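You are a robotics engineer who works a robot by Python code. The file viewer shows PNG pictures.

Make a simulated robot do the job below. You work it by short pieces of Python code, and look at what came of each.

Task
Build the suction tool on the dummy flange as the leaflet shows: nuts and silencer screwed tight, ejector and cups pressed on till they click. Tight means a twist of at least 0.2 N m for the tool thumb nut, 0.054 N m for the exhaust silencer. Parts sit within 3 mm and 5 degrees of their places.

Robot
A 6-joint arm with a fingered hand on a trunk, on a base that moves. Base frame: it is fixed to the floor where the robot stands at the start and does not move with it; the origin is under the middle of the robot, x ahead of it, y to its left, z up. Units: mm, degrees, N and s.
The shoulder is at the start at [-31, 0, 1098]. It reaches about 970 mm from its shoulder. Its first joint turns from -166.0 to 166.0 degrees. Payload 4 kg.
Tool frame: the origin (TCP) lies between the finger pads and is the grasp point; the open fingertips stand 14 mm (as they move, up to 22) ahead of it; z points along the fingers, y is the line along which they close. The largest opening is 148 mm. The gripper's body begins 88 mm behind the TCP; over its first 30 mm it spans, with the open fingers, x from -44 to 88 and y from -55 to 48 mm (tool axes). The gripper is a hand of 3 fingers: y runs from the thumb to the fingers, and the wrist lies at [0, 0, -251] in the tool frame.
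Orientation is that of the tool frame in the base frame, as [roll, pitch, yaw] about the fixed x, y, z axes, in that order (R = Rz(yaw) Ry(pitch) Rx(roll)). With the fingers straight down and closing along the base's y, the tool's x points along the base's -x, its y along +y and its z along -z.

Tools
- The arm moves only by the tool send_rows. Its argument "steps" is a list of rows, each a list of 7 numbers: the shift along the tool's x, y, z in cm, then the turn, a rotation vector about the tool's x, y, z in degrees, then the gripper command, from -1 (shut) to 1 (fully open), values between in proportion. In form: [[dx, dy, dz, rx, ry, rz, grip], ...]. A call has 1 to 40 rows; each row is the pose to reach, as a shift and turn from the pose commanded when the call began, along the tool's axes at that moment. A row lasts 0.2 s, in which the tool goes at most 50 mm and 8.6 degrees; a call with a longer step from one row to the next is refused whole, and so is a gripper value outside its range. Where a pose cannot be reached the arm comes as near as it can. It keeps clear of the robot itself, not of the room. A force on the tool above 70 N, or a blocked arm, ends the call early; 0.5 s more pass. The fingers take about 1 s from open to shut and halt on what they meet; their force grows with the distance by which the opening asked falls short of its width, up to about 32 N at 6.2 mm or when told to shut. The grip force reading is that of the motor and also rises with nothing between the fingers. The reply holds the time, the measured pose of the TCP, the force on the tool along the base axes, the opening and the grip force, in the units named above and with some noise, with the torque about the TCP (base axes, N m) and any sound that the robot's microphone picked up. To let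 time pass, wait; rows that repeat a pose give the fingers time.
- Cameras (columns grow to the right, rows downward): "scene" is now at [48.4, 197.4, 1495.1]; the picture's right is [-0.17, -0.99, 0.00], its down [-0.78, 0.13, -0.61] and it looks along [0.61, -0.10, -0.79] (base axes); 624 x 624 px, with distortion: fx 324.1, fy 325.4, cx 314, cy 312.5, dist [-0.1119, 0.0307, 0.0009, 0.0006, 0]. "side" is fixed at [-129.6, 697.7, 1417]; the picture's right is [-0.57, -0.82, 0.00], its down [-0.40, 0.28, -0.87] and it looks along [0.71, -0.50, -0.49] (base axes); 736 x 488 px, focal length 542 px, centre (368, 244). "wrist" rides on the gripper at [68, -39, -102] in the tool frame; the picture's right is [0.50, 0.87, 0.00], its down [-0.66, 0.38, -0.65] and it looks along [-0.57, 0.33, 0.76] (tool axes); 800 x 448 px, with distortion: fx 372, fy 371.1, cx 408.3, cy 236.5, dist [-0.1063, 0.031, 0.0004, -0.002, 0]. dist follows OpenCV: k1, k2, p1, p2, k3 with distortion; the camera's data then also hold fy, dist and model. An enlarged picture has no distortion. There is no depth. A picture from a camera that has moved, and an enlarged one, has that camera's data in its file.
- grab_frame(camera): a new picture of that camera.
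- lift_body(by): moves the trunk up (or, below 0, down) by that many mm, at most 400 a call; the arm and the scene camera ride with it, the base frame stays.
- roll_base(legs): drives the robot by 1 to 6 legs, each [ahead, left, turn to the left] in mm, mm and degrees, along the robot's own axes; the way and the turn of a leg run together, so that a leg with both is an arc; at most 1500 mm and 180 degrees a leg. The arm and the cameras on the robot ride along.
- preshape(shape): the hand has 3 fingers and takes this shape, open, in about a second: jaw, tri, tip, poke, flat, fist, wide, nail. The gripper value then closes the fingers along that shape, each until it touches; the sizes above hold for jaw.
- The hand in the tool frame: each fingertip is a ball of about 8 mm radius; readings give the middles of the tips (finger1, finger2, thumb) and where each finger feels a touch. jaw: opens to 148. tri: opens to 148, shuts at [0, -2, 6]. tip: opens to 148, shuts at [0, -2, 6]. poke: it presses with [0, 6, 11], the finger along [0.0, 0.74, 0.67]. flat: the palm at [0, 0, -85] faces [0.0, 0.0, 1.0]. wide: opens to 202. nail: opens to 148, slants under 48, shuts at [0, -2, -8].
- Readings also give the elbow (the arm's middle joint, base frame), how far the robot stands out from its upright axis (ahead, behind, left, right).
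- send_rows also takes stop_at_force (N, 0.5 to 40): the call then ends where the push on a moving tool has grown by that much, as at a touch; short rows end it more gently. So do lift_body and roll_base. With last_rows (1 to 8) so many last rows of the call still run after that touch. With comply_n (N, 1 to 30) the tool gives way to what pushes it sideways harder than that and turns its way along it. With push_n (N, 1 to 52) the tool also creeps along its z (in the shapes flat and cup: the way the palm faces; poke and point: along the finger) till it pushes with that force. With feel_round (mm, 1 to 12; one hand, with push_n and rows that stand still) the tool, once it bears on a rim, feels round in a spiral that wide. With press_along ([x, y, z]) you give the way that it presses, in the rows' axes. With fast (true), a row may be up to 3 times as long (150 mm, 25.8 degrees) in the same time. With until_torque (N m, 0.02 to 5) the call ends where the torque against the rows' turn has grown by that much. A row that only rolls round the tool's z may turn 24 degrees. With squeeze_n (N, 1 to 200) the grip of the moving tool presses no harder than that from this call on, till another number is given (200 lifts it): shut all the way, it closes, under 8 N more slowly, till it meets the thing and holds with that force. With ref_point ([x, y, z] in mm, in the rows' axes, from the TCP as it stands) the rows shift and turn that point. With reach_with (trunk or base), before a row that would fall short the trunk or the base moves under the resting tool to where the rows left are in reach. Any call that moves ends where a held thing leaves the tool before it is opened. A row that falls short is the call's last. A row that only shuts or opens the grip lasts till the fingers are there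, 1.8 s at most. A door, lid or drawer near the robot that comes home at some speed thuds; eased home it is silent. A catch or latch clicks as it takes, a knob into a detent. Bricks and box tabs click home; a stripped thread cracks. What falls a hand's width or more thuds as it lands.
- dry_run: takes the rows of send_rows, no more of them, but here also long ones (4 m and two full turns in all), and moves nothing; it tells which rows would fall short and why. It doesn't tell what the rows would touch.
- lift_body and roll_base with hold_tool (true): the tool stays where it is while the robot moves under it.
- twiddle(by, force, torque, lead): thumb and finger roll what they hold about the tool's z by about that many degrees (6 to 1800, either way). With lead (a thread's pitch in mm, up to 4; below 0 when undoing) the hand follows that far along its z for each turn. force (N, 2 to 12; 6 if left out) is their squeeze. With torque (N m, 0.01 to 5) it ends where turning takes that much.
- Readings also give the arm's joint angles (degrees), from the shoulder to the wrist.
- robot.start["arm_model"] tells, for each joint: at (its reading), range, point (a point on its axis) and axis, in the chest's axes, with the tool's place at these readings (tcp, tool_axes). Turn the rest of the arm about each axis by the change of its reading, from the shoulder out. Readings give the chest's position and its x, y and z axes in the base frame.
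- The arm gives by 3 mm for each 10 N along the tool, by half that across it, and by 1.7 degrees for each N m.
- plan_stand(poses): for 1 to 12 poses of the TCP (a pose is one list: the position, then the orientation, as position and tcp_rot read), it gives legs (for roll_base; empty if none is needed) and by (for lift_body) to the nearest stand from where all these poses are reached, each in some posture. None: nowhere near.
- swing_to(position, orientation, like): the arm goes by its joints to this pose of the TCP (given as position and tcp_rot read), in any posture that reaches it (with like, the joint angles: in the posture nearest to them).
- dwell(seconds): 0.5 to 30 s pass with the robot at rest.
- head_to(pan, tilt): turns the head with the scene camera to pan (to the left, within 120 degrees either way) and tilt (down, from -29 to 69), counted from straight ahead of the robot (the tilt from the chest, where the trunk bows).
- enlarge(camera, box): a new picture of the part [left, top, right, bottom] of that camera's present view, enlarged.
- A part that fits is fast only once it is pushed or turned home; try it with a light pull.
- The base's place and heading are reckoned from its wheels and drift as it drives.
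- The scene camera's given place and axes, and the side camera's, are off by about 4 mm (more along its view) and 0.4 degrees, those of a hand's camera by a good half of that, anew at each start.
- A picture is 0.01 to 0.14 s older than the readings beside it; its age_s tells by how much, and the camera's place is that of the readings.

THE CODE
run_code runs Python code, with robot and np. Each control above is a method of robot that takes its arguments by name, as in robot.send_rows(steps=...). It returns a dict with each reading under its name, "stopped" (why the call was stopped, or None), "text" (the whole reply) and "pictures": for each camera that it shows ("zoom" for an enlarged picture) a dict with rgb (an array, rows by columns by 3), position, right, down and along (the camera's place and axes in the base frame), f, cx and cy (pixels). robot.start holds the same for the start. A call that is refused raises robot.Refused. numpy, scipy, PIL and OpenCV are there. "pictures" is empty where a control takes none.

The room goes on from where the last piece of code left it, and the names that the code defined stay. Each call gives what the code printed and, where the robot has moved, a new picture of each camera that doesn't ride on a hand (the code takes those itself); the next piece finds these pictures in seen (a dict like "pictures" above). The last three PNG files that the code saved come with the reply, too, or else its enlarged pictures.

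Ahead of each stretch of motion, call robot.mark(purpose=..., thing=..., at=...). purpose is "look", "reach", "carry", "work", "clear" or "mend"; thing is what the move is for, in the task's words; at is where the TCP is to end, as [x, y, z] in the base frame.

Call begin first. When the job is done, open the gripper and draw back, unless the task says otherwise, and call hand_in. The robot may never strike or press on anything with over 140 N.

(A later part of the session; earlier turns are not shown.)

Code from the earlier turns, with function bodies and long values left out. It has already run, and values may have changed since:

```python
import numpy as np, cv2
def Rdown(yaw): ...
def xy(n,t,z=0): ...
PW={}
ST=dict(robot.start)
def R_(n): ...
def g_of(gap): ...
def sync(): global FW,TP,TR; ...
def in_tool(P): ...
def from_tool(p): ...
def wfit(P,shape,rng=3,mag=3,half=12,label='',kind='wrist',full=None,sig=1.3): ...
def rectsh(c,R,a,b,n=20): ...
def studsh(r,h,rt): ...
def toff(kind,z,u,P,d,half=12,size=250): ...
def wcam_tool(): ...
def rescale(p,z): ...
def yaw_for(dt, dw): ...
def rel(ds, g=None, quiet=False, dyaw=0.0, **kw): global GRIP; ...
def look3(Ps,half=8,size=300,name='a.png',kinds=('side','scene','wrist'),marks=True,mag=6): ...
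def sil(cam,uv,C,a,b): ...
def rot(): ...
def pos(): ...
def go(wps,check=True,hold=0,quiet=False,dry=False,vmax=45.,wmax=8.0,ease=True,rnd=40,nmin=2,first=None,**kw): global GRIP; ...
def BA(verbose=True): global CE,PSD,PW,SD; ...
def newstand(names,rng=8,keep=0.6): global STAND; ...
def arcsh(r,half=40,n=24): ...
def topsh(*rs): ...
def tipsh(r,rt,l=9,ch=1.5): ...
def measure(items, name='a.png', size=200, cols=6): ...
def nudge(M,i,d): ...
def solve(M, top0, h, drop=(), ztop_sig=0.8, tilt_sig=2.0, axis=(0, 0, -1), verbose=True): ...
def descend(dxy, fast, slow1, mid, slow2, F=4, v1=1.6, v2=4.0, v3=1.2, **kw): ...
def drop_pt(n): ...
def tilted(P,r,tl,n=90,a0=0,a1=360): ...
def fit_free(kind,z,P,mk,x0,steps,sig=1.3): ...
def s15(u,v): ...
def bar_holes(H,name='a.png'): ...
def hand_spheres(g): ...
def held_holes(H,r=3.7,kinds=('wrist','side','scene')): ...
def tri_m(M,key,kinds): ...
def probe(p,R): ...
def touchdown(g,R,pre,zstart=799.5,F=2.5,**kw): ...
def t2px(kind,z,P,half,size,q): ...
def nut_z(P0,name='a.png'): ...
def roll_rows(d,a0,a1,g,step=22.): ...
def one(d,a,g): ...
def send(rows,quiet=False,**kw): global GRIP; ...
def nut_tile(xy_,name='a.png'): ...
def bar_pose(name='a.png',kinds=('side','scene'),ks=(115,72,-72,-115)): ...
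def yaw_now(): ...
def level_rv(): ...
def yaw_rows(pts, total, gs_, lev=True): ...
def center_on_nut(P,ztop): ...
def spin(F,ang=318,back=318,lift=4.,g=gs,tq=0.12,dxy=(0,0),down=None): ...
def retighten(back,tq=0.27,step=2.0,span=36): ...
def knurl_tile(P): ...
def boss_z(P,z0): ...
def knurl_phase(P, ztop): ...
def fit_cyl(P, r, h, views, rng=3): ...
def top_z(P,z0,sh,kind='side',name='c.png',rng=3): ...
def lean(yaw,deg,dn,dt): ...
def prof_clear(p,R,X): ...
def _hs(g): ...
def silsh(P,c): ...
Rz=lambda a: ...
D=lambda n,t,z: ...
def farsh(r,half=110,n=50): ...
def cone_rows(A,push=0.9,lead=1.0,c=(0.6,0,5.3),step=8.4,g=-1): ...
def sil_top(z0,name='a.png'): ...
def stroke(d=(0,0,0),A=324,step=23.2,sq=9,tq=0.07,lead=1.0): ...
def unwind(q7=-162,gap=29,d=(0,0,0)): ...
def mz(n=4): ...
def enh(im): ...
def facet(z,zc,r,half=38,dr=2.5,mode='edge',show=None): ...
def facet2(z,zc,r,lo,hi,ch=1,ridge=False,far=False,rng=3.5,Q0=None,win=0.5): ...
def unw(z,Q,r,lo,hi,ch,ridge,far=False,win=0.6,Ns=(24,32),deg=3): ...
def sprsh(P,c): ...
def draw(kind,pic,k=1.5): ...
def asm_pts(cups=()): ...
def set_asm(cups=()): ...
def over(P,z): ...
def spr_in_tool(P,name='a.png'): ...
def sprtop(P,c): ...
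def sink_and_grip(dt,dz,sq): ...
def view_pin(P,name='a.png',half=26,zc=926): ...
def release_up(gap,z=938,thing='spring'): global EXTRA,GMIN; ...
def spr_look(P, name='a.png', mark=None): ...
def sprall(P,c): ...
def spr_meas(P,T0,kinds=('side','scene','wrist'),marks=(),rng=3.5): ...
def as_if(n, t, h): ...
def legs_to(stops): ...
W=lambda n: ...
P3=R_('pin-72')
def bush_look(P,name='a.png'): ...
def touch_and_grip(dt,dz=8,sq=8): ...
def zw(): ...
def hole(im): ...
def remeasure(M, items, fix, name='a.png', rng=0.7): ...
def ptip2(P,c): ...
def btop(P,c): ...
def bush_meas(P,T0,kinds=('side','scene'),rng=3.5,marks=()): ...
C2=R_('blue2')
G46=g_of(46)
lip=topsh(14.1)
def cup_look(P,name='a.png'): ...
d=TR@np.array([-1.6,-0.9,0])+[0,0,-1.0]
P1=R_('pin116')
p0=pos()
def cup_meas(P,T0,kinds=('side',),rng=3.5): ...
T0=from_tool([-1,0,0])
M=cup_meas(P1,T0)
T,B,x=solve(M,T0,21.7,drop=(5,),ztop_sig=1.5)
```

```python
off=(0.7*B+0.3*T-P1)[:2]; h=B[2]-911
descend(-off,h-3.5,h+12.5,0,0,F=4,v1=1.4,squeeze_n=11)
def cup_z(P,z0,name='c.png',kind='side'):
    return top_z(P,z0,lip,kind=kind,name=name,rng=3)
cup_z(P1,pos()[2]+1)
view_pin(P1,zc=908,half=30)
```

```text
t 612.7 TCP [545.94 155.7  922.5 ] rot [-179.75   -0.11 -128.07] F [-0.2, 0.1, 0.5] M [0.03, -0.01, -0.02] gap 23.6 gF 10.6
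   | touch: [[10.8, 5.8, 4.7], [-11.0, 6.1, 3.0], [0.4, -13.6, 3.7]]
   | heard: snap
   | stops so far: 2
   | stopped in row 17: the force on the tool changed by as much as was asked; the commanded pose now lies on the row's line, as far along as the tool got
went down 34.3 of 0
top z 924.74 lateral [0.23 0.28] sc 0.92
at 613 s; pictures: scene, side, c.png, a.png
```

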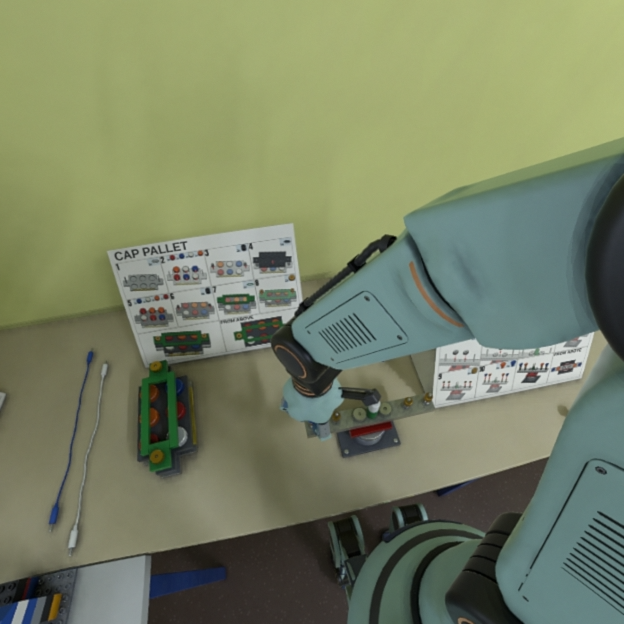

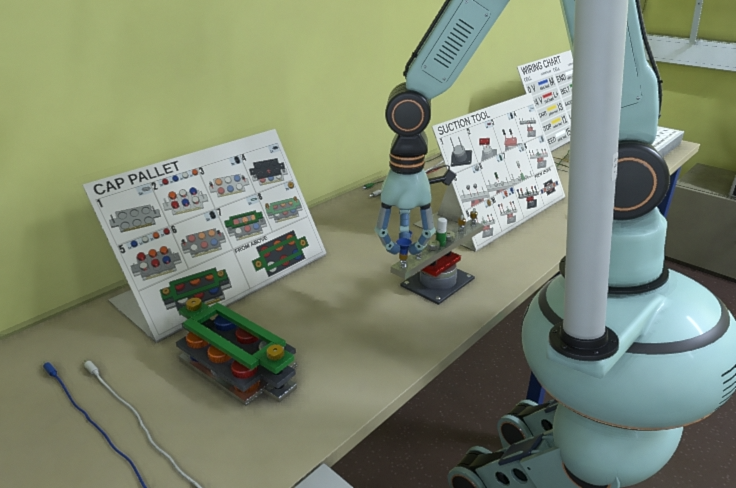

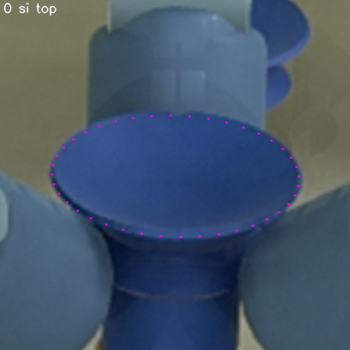

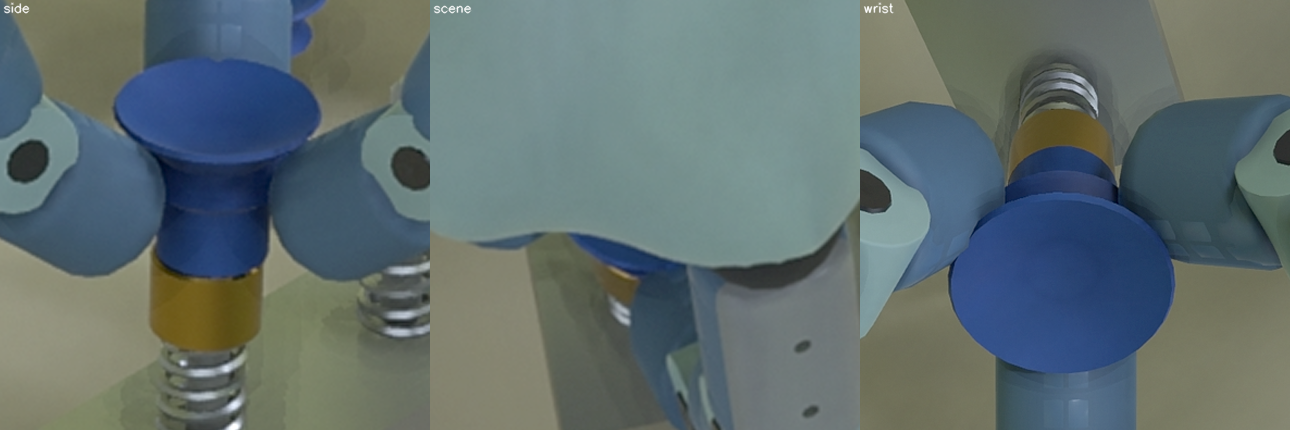

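```python
robot.mark(purpose='work',thing='blue cup',at=[float(v) for v in pos()])
rel([[0,0,-1],[0,0,-2],[0,0,-2],[0,0,-2]]); za=cup_z(P1,924.5,'a.png')
rel([[0,0,1.5],[0,0,3],[0,0,4.2],[0,0,4.2],[0,0,4.2]]); zb=cup_z(P1,924.5,'b.png')
view_pin(P1,zc=905,half=22,name='c.png')
```

```text
t 613.6 TCP [546.   155.74 922.04] rot [-179.73   -0.07 -128.07] F [-0.2, -0.3, 4.7] M [0.04, -0.02, -0.01] gap 23.6 gF 10.6
   | mean force: [0.29, 0.0, 4.43]
   | touch: [[11.1, 5.0, 3.6], [-11.4, 6.3, 2.7], [-0.5, -12.7, 4.5]]
   | stops so far: 2
top z 924.74 lateral [0.26 0.32] sc 0.94
t 614.7 TCP [545.42 156.65 923.4 ] rot [-179.77   -0.04 -127.95] F [0.3, -0.1, -4.2] M [0.06, -0.06, -0.02] gap 22.8 gF 10.7
   | mean force: [-0.2, 0.02, -4.86]
   | touch: [[10.4, 5.3, 3.6], [-11.3, 6.1, 3.5], [-0.4, -13.4, 4.1]]
   | stops so far: 2
top z 924.67 lateral [0.22 0.27] sc 0.92
at 615 s; pictures: scene, side, a.png, b.png, c.png
```

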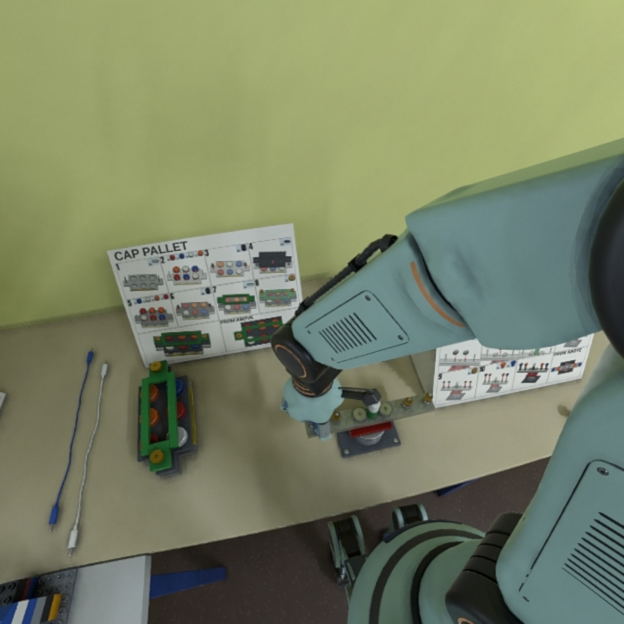

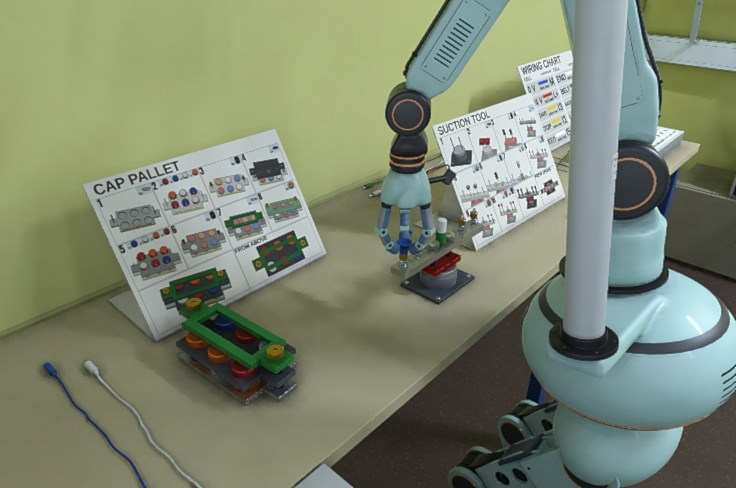

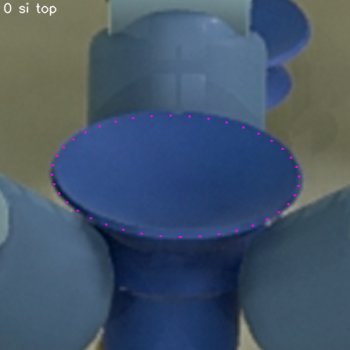

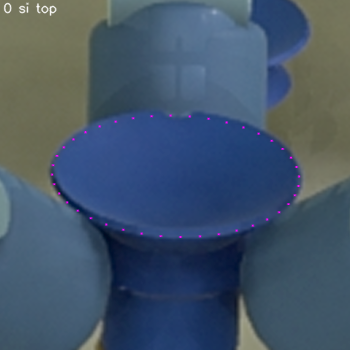

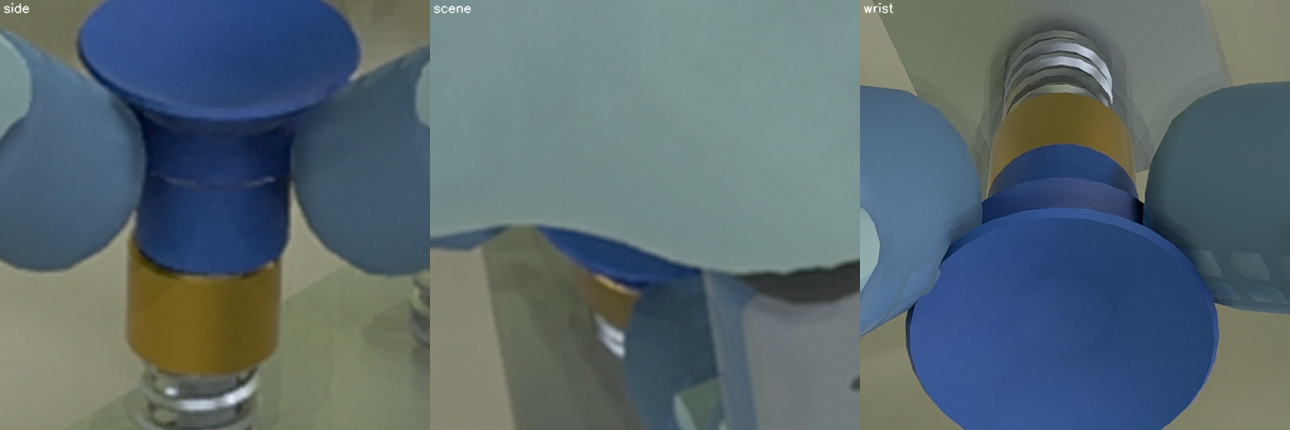

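```python
p0=pos(); EXTRA=[]; GMIN=-1; G42=g_of(42); C1=R_('blue1')
robot.mark(purpose='clear',thing='blue cup',at=[float(p0[0]),float(p0[1]),955.])
go([(over(p0,952),None,G42)],first=G42,check=False,vmax=20,ease=False,quiet=True)
set_asm(['pin116'])
robot.mark(purpose='reach',thing='blue cup',at=[float(C1[0]),float(C1[1]),800.5])
wps=[(over(p0+D(55,-35,0),962),Rdown(215),G42),(over(C1+D(0,15,0),900),Rdown(168),G46),(over(C1,850),Rdown(165)),(over(C1,803),Rdown(165))]
go(wps,rnd=50)
a,b=cup_look(C1)
look3([over(P1,900)],half=36,size=450,kinds=('side','scene'),marks=False,name='b.png')
```

```text
rows 12 ik err 0.0 q end [  5.  33.   0. 113.   2.  25. -72.] {'sucleaf': (23.1, 'hand17', 11), 'asm': (14.0, 'hand0', 0), 'strut': (29.4, 'fore', 11)}
t 619.6 TCP [746.58 -17.73 800.41] rot [-179.82   -0.14  164.79] F [0.2, 0.1, 0.2] M [0.0, 0.04, 0.01] gap 46.4 gF 0.2
   | stops so far: 2
cup seen off [ 0.07 -1.02] sc 0.83 in tool [-2.9   0.94  0.35] by reading [-2.13  1.76  0.79]
at 620 s; pictures: scene, side, a.png, b.png
```

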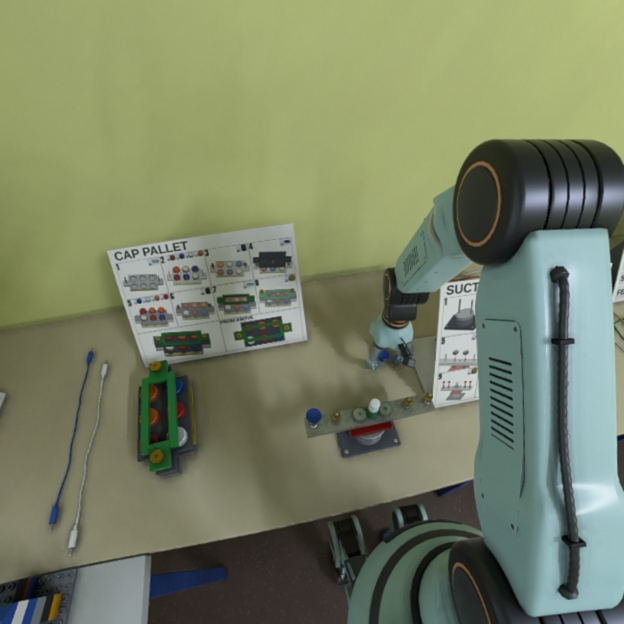

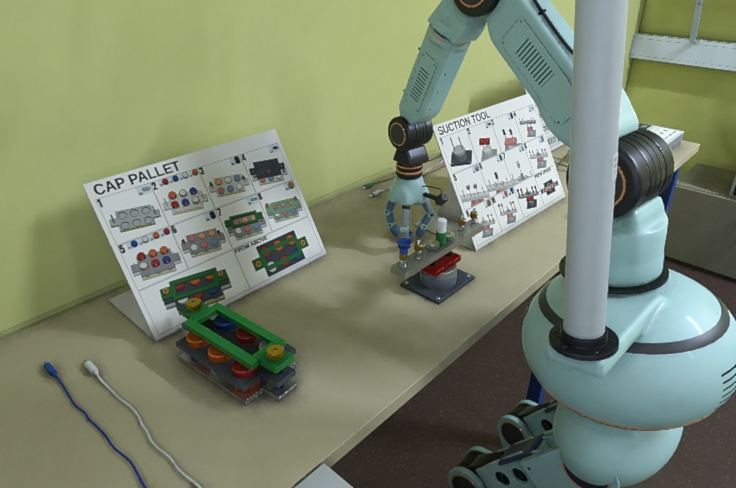

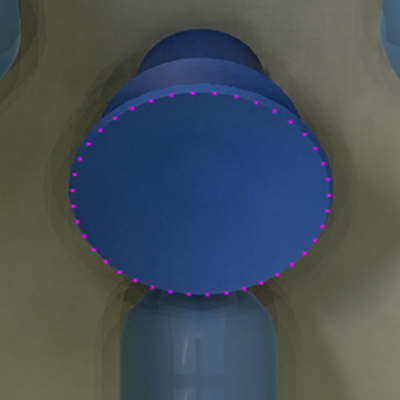

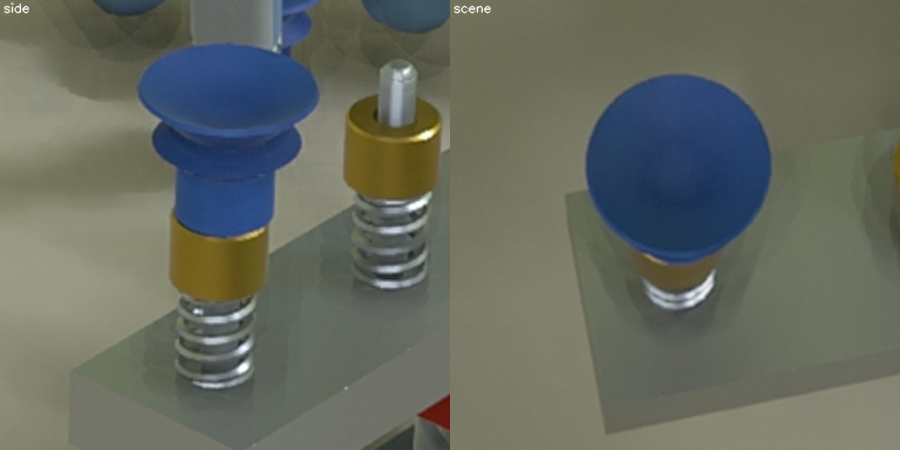

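```python
def cup_grip(dt,dz):
    d=TR@np.array([dt[0],dt[1],0])+[0,0,dz]
    rel([d*.6,d,d],g=[g_of(42),g_of(38),-1],squeeze_n=7); print(ST['fingertips'])
    assert 20<ST['finger_gap']<27
cup_grip((-2.0,1.2),-0.3)
P4=R_('pin-116'); EXTRA=[(np.array([0,0,14.]),9)]; GMIN=g_of(23); p0=pos()
robot.mark(purpose='carry',thing='blue cup',at=[float(P4[0]),float(P4[1]),923.])
go([(over(p0+D(0,12,0),900),Rdown(168)),(xy(640,-150,965),Rdown(198)),(over(P4+D(10,5,0),962),Rdown(220)),(over(P4,955),Rdown(222))],rnd=50,vmax=42)
def cup_meas(P,T0,kinds=('side',),rng=3.5):
    B0=T0-[0,0,21.7]; it=[(k,'top',T0,lip,rng,18) for k in kinds]+[('wrist','top',T0,lip,3,18)]
    it+=[('side','bot',B0,arcsh(8.1,45),2.5,12),('wrist','bot',B0,arcsh(8.1,50),2.5,12),('wrist','pin',over(P,911),ptip2,3,9)]
    M=measure(it,size=260,cols=4)
    for m in M: print(m['kind'],m['key'],(m['Q']-m['P']).round(2),round(m['sc'],2))
    T,B,x=solve(M,T0,21.7,ztop_sig=1.5); print('top off',(T-P)[:2],'bottom off',(B-P)[:2],'B z',B[2],'T-pos',T-pos())
    return M,T,B
T0=from_tool([-1,0,-0.7]); M,T,B=cup_meas(P4,T0,kinds=('side','scene'))
view_pin(P4,name='b.png',half=32,zc=932)
```

```text
t 621.9 TCP [750.02 -17.19 800.72] rot [-179.86   -0.07  164.79] F [-0.1, -0.1, 0.8] M [0.01, 0.0, 0.0] gap 23.1 gF 7.0
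   | touch: [[11.9, 7.2, 4.4], [-10.4, 6.2, 4.2], [-0.3, -13.0, 4.6]]
   | stops so far: 2
[[16.6, 9.4, 3.8], [-14.3, 8.0, 5.2], [-0.8, -17.6, 5.0]]
rows 11 ik err 0.0 q end [  14.   -3.    0.  139.    4.   35. -139.] {'sucleaf': (28.4, 'fore', 0), 'asm': (21.1, 'hand20', 10), 'strut': (33.5, 'hand12', 0)}
t 624.6 TCP [596.28 -71.45 954.61] rot [ 179.91    0.38 -137.97] F [-0.1, 1.1, 0.2] M [0.02, 0.0, 0.03] gap 21.1 gF 7.3
   | touch: [[11.3, 7.3, 4.1], [-9.9, 5.5, 3.8], [0.0, -13.5, 4.9]]
   | stops so far: 2
side top [-1.5 -2.7  0. ] 1.27
scene top [-2.22 -2.12  0.  ] 1.13
wrist top [-0.27 -0.18  0.  ] 0.6
side bot [-1.9  -2.21 -0.  ] 1.73
wrist bot [-0.64 -0.54  0.  ] 0.98
wrist pin [1.14 0.28 0.  ] 1.05
shot [-1.08  0.56 -2.28] top [594.77 -72.67 955.82] +- [0.22 0.2  0.2 ] tilt [-0.17  0.58] +- [0.77 0.84] bottom [594.71 -72.45 934.12] 
 res [-0.  -0.1 -0.5 -1.3  1.2 -1.6 -0.2 -0.6  0.2 -0.2 -1.   2. ]
top off [ 0.42 -1.17] bottom off [ 0.36 -0.95] B z 934.1165156181036 T-pos [-0.92 -1.25  1.26]
at 625 s; pictures: scene, side, a.png, b.png
```

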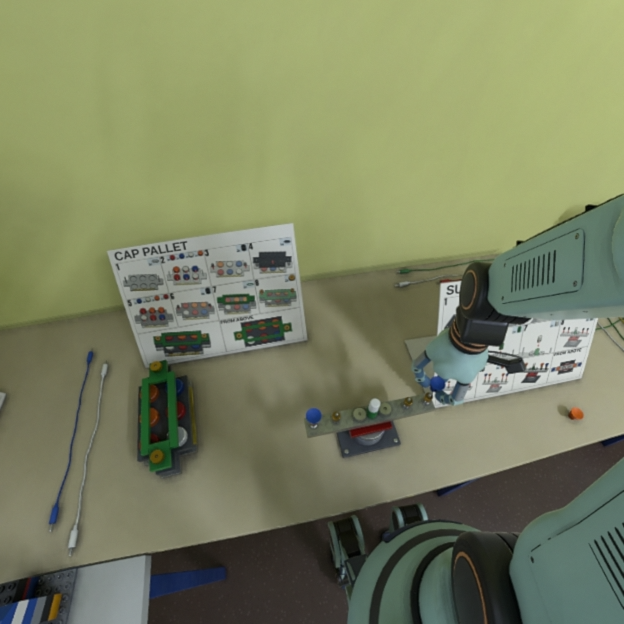

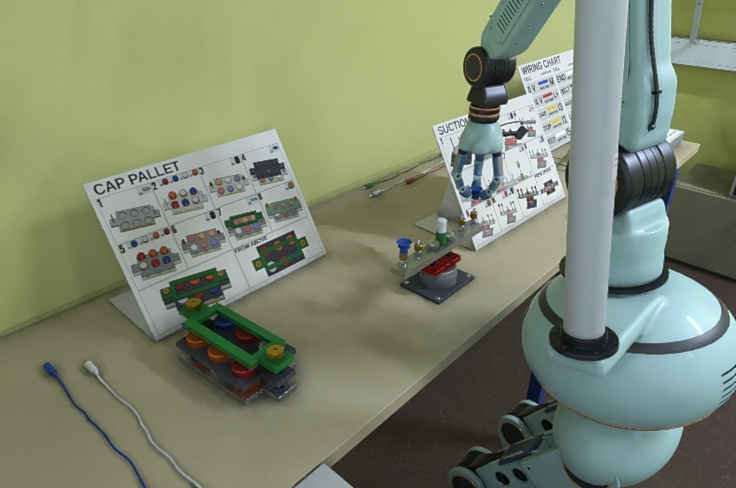

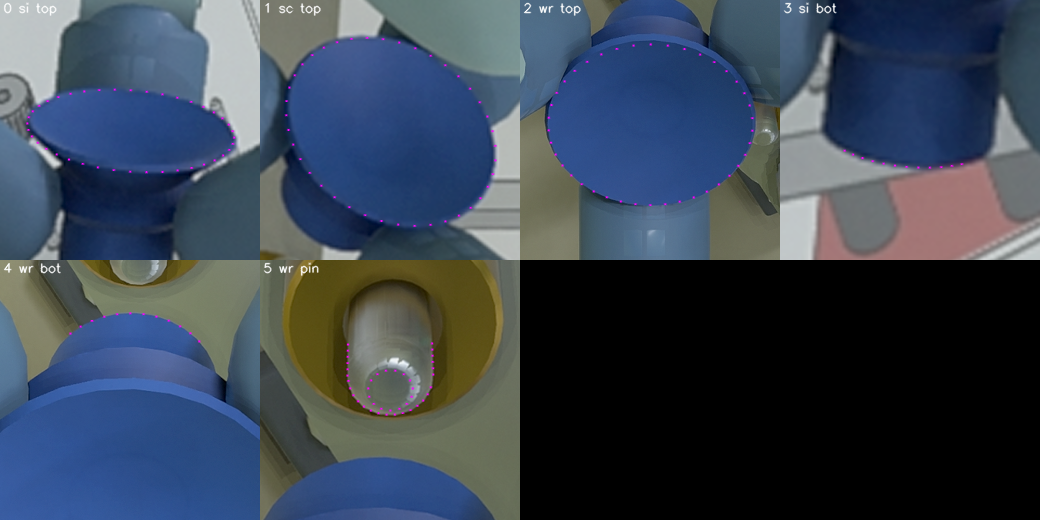

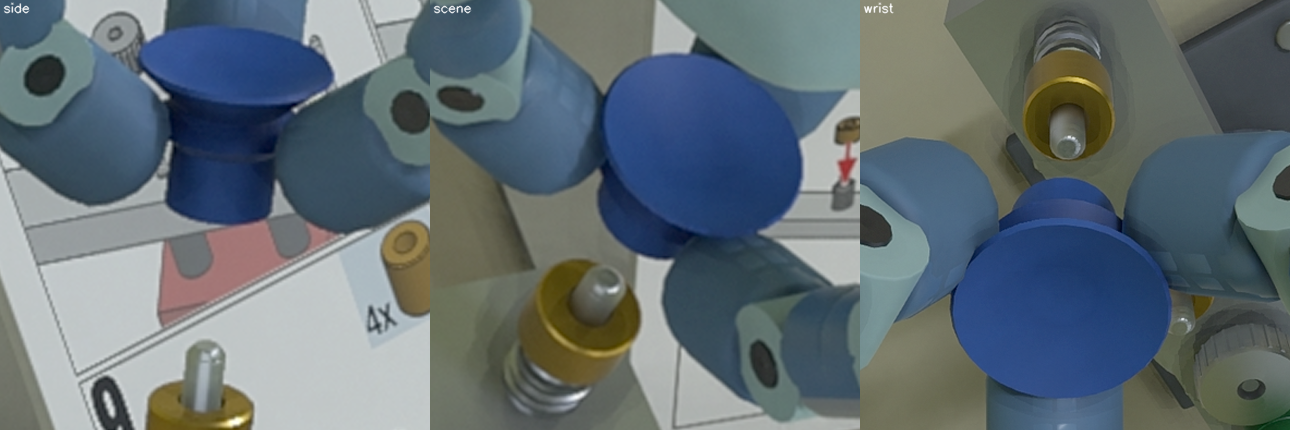

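```python
def seat_cup(P,T,B,thing):
    off=(0.7*B+0.3*T-P)[:2]; h=B[2]-911; assert np.linalg.norm(off)<4.5
    r=descend(-off,h-3.5,h+12,0,0,F=4,v1=1.5,squeeze_n=11)
    z=cup_z(P,pos()[2]+1.5,'a.png')
    if 'snap' not in r['text'] or abs(z-924.7)>1: print('NOT SEATED YET'); return False
    robot.mark(purpose='work',thing=thing,at=[float(v) for v in pos()])
    rel([[0,0,-1],[0,0,-2],[0,0,-2]])
    rel([[0,0,2],[0,0,4],[0,0,4],[0,0,4]]); cup_z(P,924.5,'b.png'); return True
ok=seat_cup(P4,T,B,'blue cup')
view_pin(P4,zc=905,half=26,name='c.png')
```

```text
t 627.1 TCP [595.01 -69.6  927.79] rot [ 179.89    0.26 -138.05] F [0.3, -1.4, -0.6] M [-0.04, 0.01, 0.02] gap 22.7 gF 10.8
   | touch: [[11.6, 7.1, 4.3], [-9.7, 6.0, 3.8], [-0.4, -11.8, 4.2]]
   | stops so far: 2
   | stopped in row 10: the force on the tool changed by as much as was asked; the commanded pose now lies on the row's line, as far along as the tool got
went down 25.4 of 0
top z 931.15 lateral [-0.1  -0.09] sc 1.07
NOT SEATED YET
at 627 s; pictures: scene, side, a.png, c.png
```

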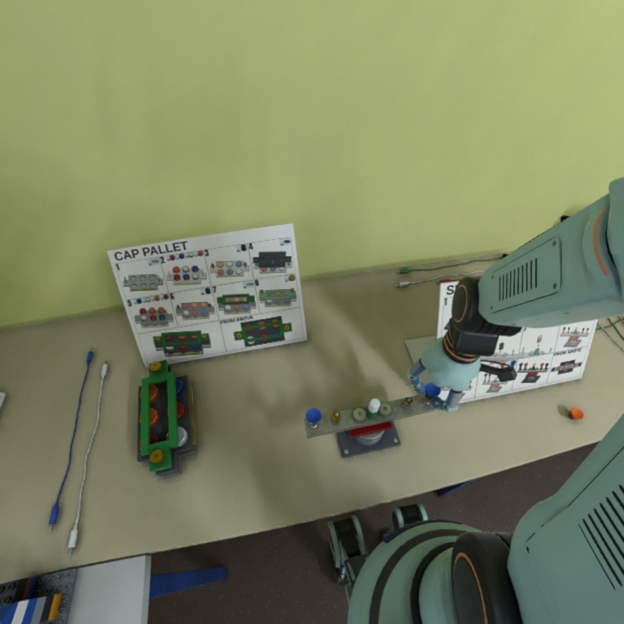

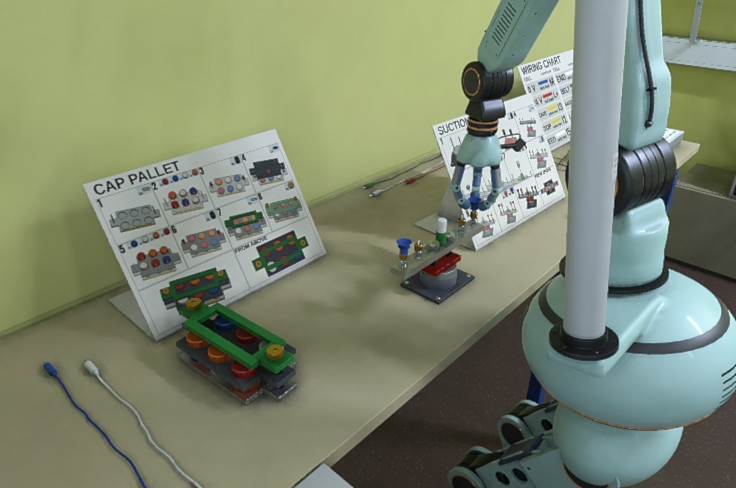

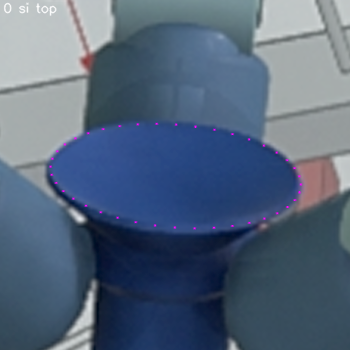

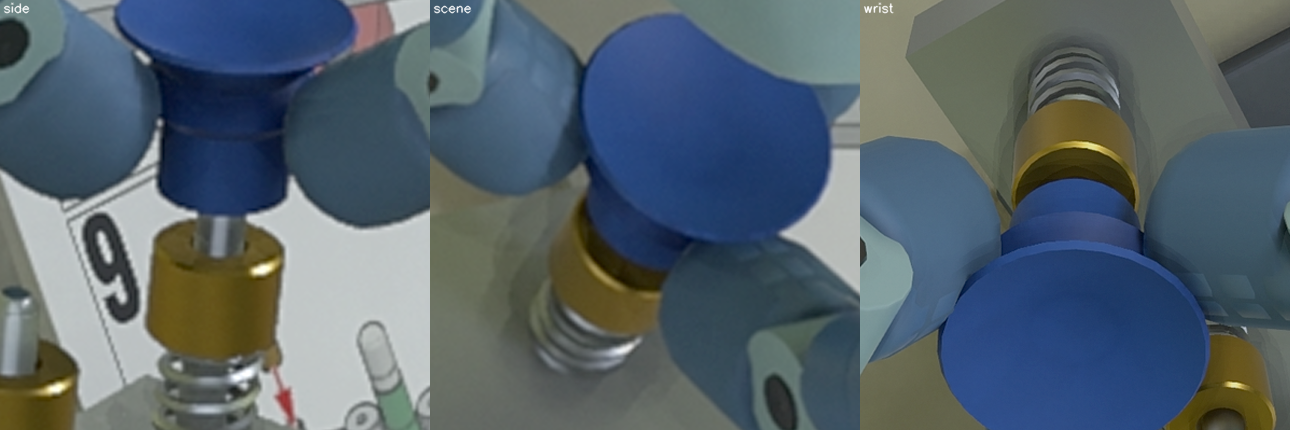

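```python
def press_on(P,dxy,depth,thing,F=7):
    robot.mark(purpose='work',thing=thing,at=[float(v) for v in pos()-[0,0,depth-2]])
    n=int(np.ceil(depth/1.4)); r=rel([[dxy[0],dxy[1],-depth*(i+1)/n] for i in range(n)],stop_at_force=F)
    z=cup_z(P,pos()[2]+2.5,'a.png'); return r,z
r,z=press_on(P4,(0.1,-0.5),9,'blue cup')
if 'snap' in r['text'] and abs(z-924.7)<1:
    fz=ST['ft_force'][2]; up=1.7+max(fz,0)*0.42
    rel([[0,0,up/2],[0,0,up],[0,0,up],[0,0,up]]); cup_z(P4,924.5,'b.png')
view_pin(P4,zc=905,half=26,name='c.png')
```

```text
t 628.8 TCP [595.24 -71.08 921.25] rot [ 179.94    0.35 -138.09] F [-0.7, 0.4, 5.1] M [0.0, -0.03, 0.0] gap 22.9 gF 10.5
   | touch: [[12.1, 7.1, 2.7], [-9.6, 6.3, 3.9], [-0.5, -12.2, 4.0]]
   | heard: snap
   | stops so far: 2
top z 923.99 lateral [-0.5  -0.46] sc 1.26
t 629.7 TCP [595.49 -70.04 923.1 ] rot [ 179.84    0.24 -138.02] F [-0.1, -1.4, -4.9] M [-0.04, -0.05, -0.02] gap 22.6 gF 10.8
   | mean force: [0.17, -0.35, -4.5]
   | touch: [[11.0, 7.1, 3.7], [-9.7, 6.0, 4.0], [-0.2, -12.2, 4.1]]
   | stops so far: 2
top z 924.12 lateral [-0.47 -0.44] sc 1.21
at 630 s; pictures: scene, side, a.png, b.png, c.png
```

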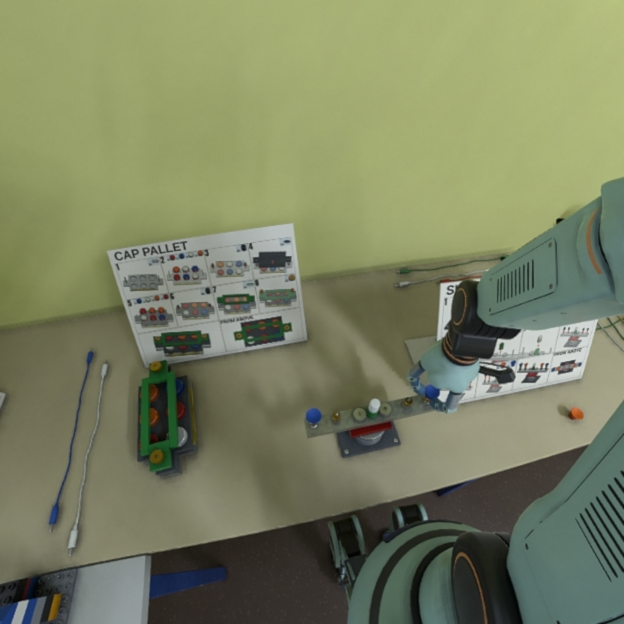

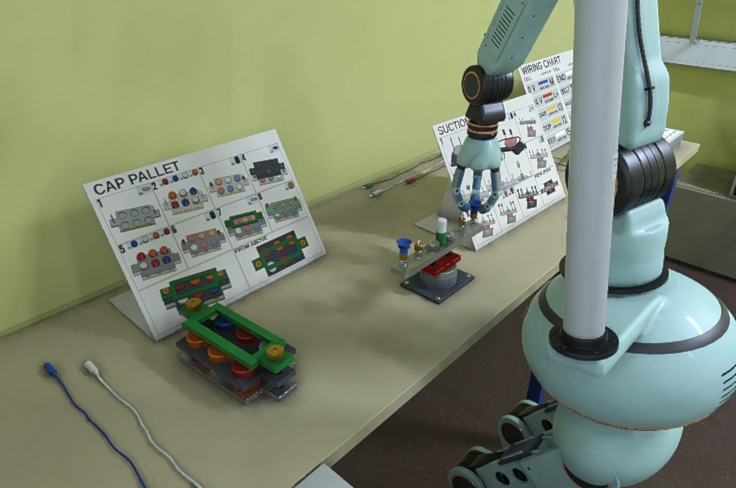

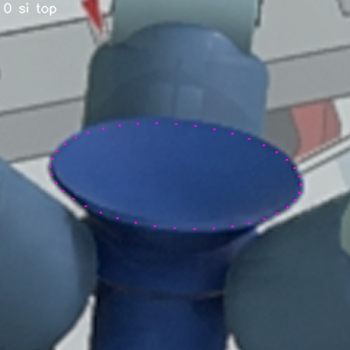

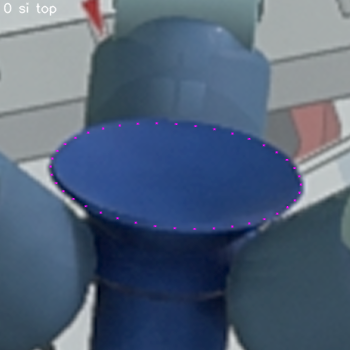

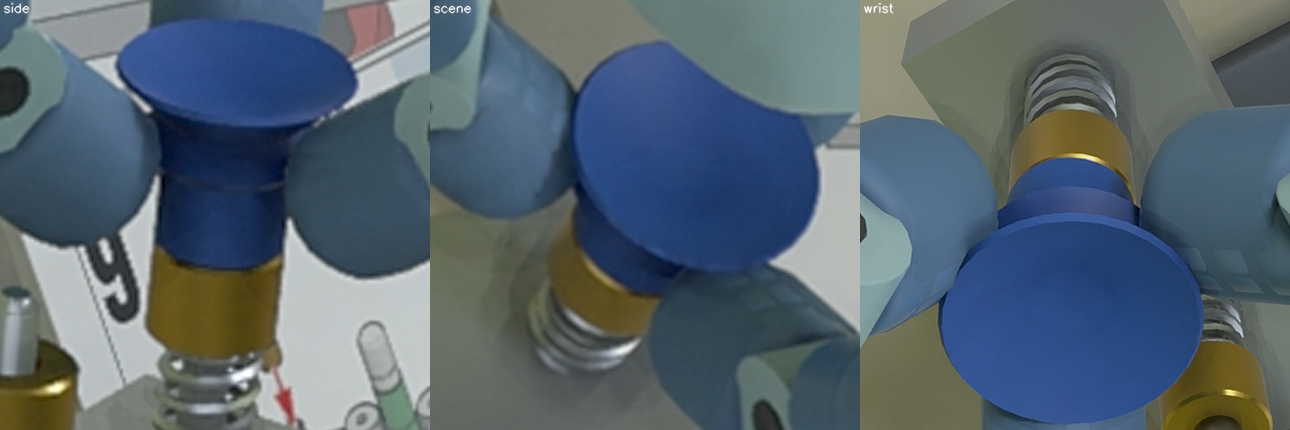

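```python
p0=pos(); EXTRA=[]; GMIN=-1; O1=R_('or1')
robot.mark(purpose='clear',thing='blue cup',at=[float(p0[0]),float(p0[1]),955.])
go([(over(p0,952),None,G42)],first=G42,check=False,vmax=20,ease=False,quiet=True)
set_asm(['pin116','pin-116'])
robot.mark(purpose='reach',thing='orange cup',at=[float(O1[0]),float(O1[1]),800.5])
wps=[(over(p0+D(-15,-70,0),960),Rdown(212),G42),(over(O1+D(8,40,0),900),Rdown(172),G46),(over(O1,850),Rdown(168)),(over(O1,803),Rdown(168))]
go(wps,rnd=50)
a,b=cup_look(O1)
look3([over(P4,900)],half=36,size=450,kinds=('side','scene'),marks=False,name='b.png')
```

```text
rows 12 ik err 0.0 q end [  63.   42.    0.  104.   15.   31. -144.] {'sucleaf': (46.3, 'hand4', 11), 'asm': (13.4, 'hand4', 0)}
t 634.7 TCP [ 587.2  -456.68  803.74] rot [-180.      0.21  168.06] F [0.4, -0.5, 0.8] M [0.0, -0.03, 0.01] gap 47.0 gF 0.2
   | stops so far: 2
cup seen off [-0.3   1.53] sc 0.81 in tool [-0.45  0.25  3.56] by reading [ 0.01 -0.48  3.44]
at 635 s; pictures: scene, side, a.png, b.png
```

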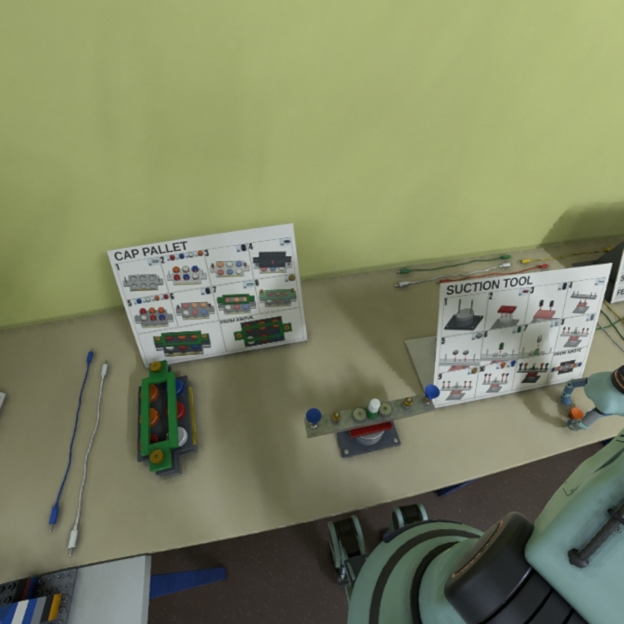

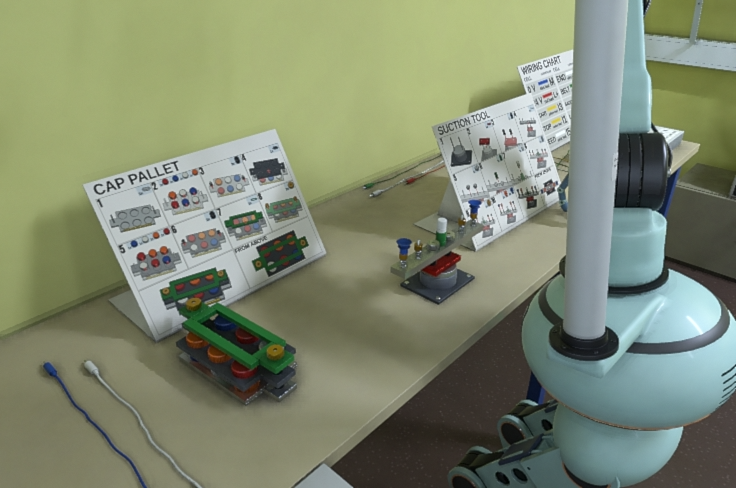

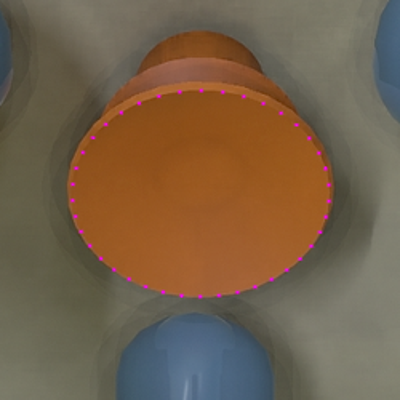

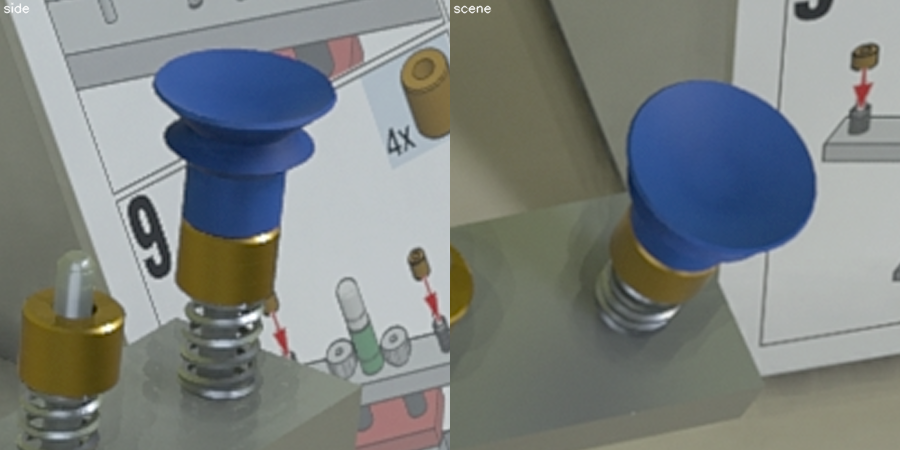

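```python
cup_grip((0.4,0.0),-3.1)
PW['pin-72']=PW['pin-72']+np.array([-0.25,-0.25,0]); P3=R_('pin-72'); EXTRA=[(np.array([0,0,14.]),9)]; GMIN=g_of(23); p0=pos()
robot.mark(purpose='carry',thing='orange cup',at=[float(P3[0]),float(P3[1]),923.])
wps=[(over(p0,860),Rdown(170)),(xy(520,-330,960),Rdown(198)),(over(P3+D(-12,-25,0),968),Rdown(234)),(over(P3,955),Rdown(240))]
go(wps,rnd=50,vmax=42)
T0=from_tool([-1,0,-0.7]); M,T,B=cup_meas(P3,T0,kinds=('side','scene'))
view_pin(P3,name='b.png',half=40,zc=932)
```

```text
t 636.5 TCP [ 587.9  -457.2   800.19] rot [-179.94    0.27  168.06] F [0.3, 0.2, 0.3] M [0.0, 0.03, -0.02] gap 19.5 gF 6.9
   | touch: [[11.1, 5.9, 4.6], [-10.4, 4.6, 5.4], [1.5, -12.8, 4.8]]
   | stops so far: 2
[[15.8, 8.8, 5.6], [-14.9, 8.9, 5.8], [0.0, -18.8, 6.2]]
Traceback (most recent call last):
  File "code210", line 1, in <module>
    cup_grip((0.4,0.0),-3.1)
    ~~~~~~~~^^^^^^^^^^^^^^^^
  File "code206", line 4, in cup_grip
    assert 20<ST['finger_gap']<27
           ^^^^^^^^^^^^^^^^^^^^^^
AssertionError
at 637 s; pictures: scene, side
```

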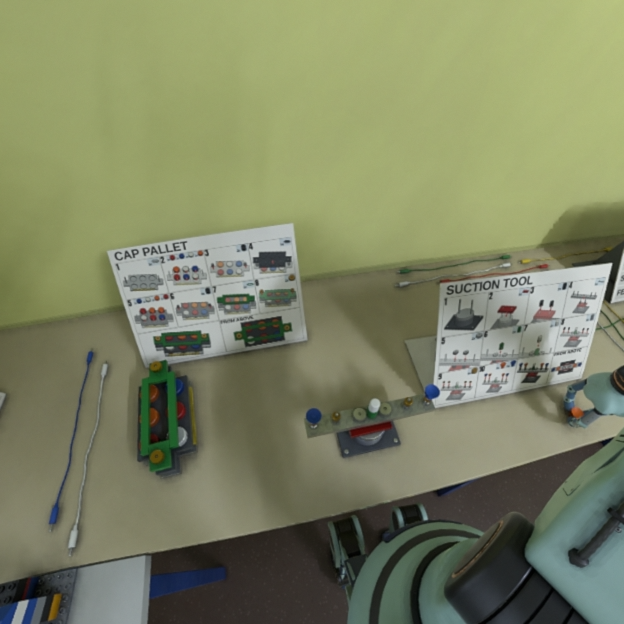

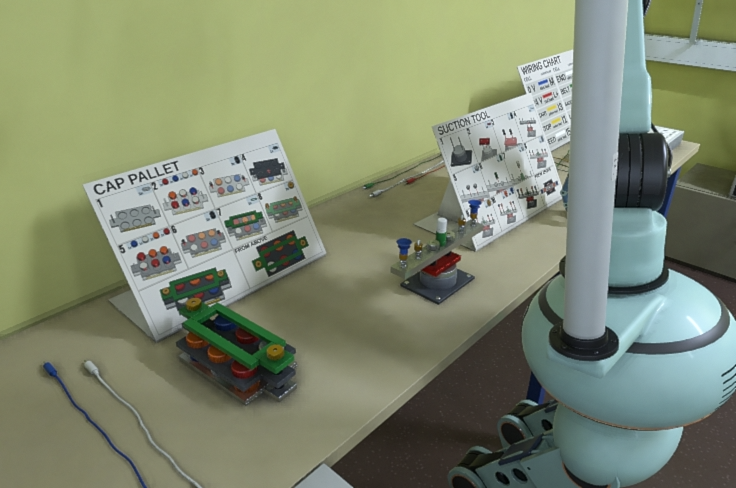

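```python
a,b=cup_look(O1)
look3([O1-[0,0,8]],half=26,size=500,kinds=('scene','wrist'),marks=False,name='b.png')
```

```text
cup seen off [1.01 1.01] sc 0.98 in tool [-1.06  0.39  0.01] by reading [-0.31 -0.25  0.21]
at 637 s; pictures: a.png, b.png
```

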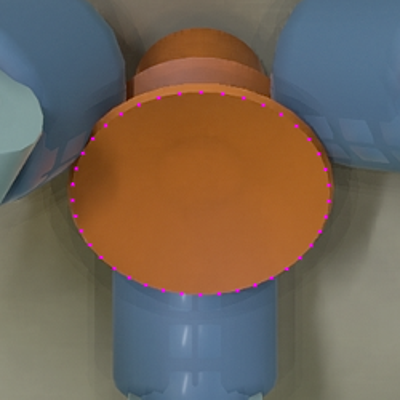

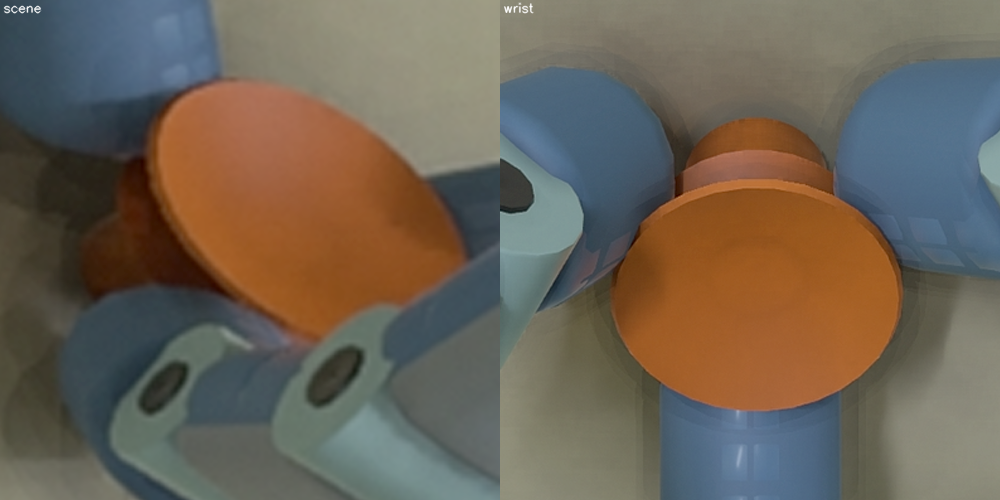

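```python
PW['pin-72']=PW['pin-72']+np.array([-0.25,-0.25,0]); P3=R_('pin-72'); EXTRA=[(np.array([0,0,14.]),9)]; GMIN=g_of(23); p0=pos()
robot.mark(purpose='carry',thing='orange cup',at=[float(P3[0]),float(P3[1]),923.])
wps=[(over(p0,860),Rdown(170)),(xy(520,-330,960),Rdown(198)),(over(P3+D(-12,-25,0),968),Rdown(234)),(over(P3,955),Rdown(240))]
go(wps,rnd=50,vmax=42)
T0=from_tool([-1,0,-0.7]); M,T,B=cup_meas(P3,T0,kinds=('side','scene'))
view_pin(P3,name='b.png',half=40,zc=932)
```

```text
rows 15 ik err 0.0 q end [   5.   -4.    0.  141.    1.   34. -146.] {'asm': (19.2, 'hand20', 12)}
t 640.0 TCP [586.14 -29.11 954.92] rot [ 179.77   -0.2  -119.91] F [-0.8, -0.2, 0.0] M [0.0, -0.03, 0.02] gap 18.8 gF 6.5
   | touch: [[11.4, 5.7, 5.4], [-10.8, 4.7, 4.6], [0.5, -13.1, 5.0]]
   | stops so far: 2
side top [ 1.29 -2.52  0.  ] 1.24
scene top [-0.36 -0.97  0.  ] 0.79
wrist top [-0.1   0.13  0.  ] 0.83
side bot [-0.01 -1.75  0.  ] 1.99
wrist bot [-0.25 -0.82  0.  ] 0.95
wrist pin [0.2  0.45 0.  ] 0.89
shot [-0.28 -0.27 -0.16] top [586.22 -29.06 956.24] +- [0.17 0.14 0.26] tilt [-0.23 -1.3 ] +- [0.73 0.94] bottom [586.13 -29.56 934.54] 
 res [ 0.1  2.8  0.2 -1.4  0.4 -0.1  0.3 -0.9  0.   0.9 -0.4 -0.3]
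top off [ 1.72 -0.6 ] bottom off [ 1.63 -1.1 ] B z 934.5370053880433 T-pos [0.3  0.64 0.58]
at 640 s; pictures: scene, side, a.png, b.png
```

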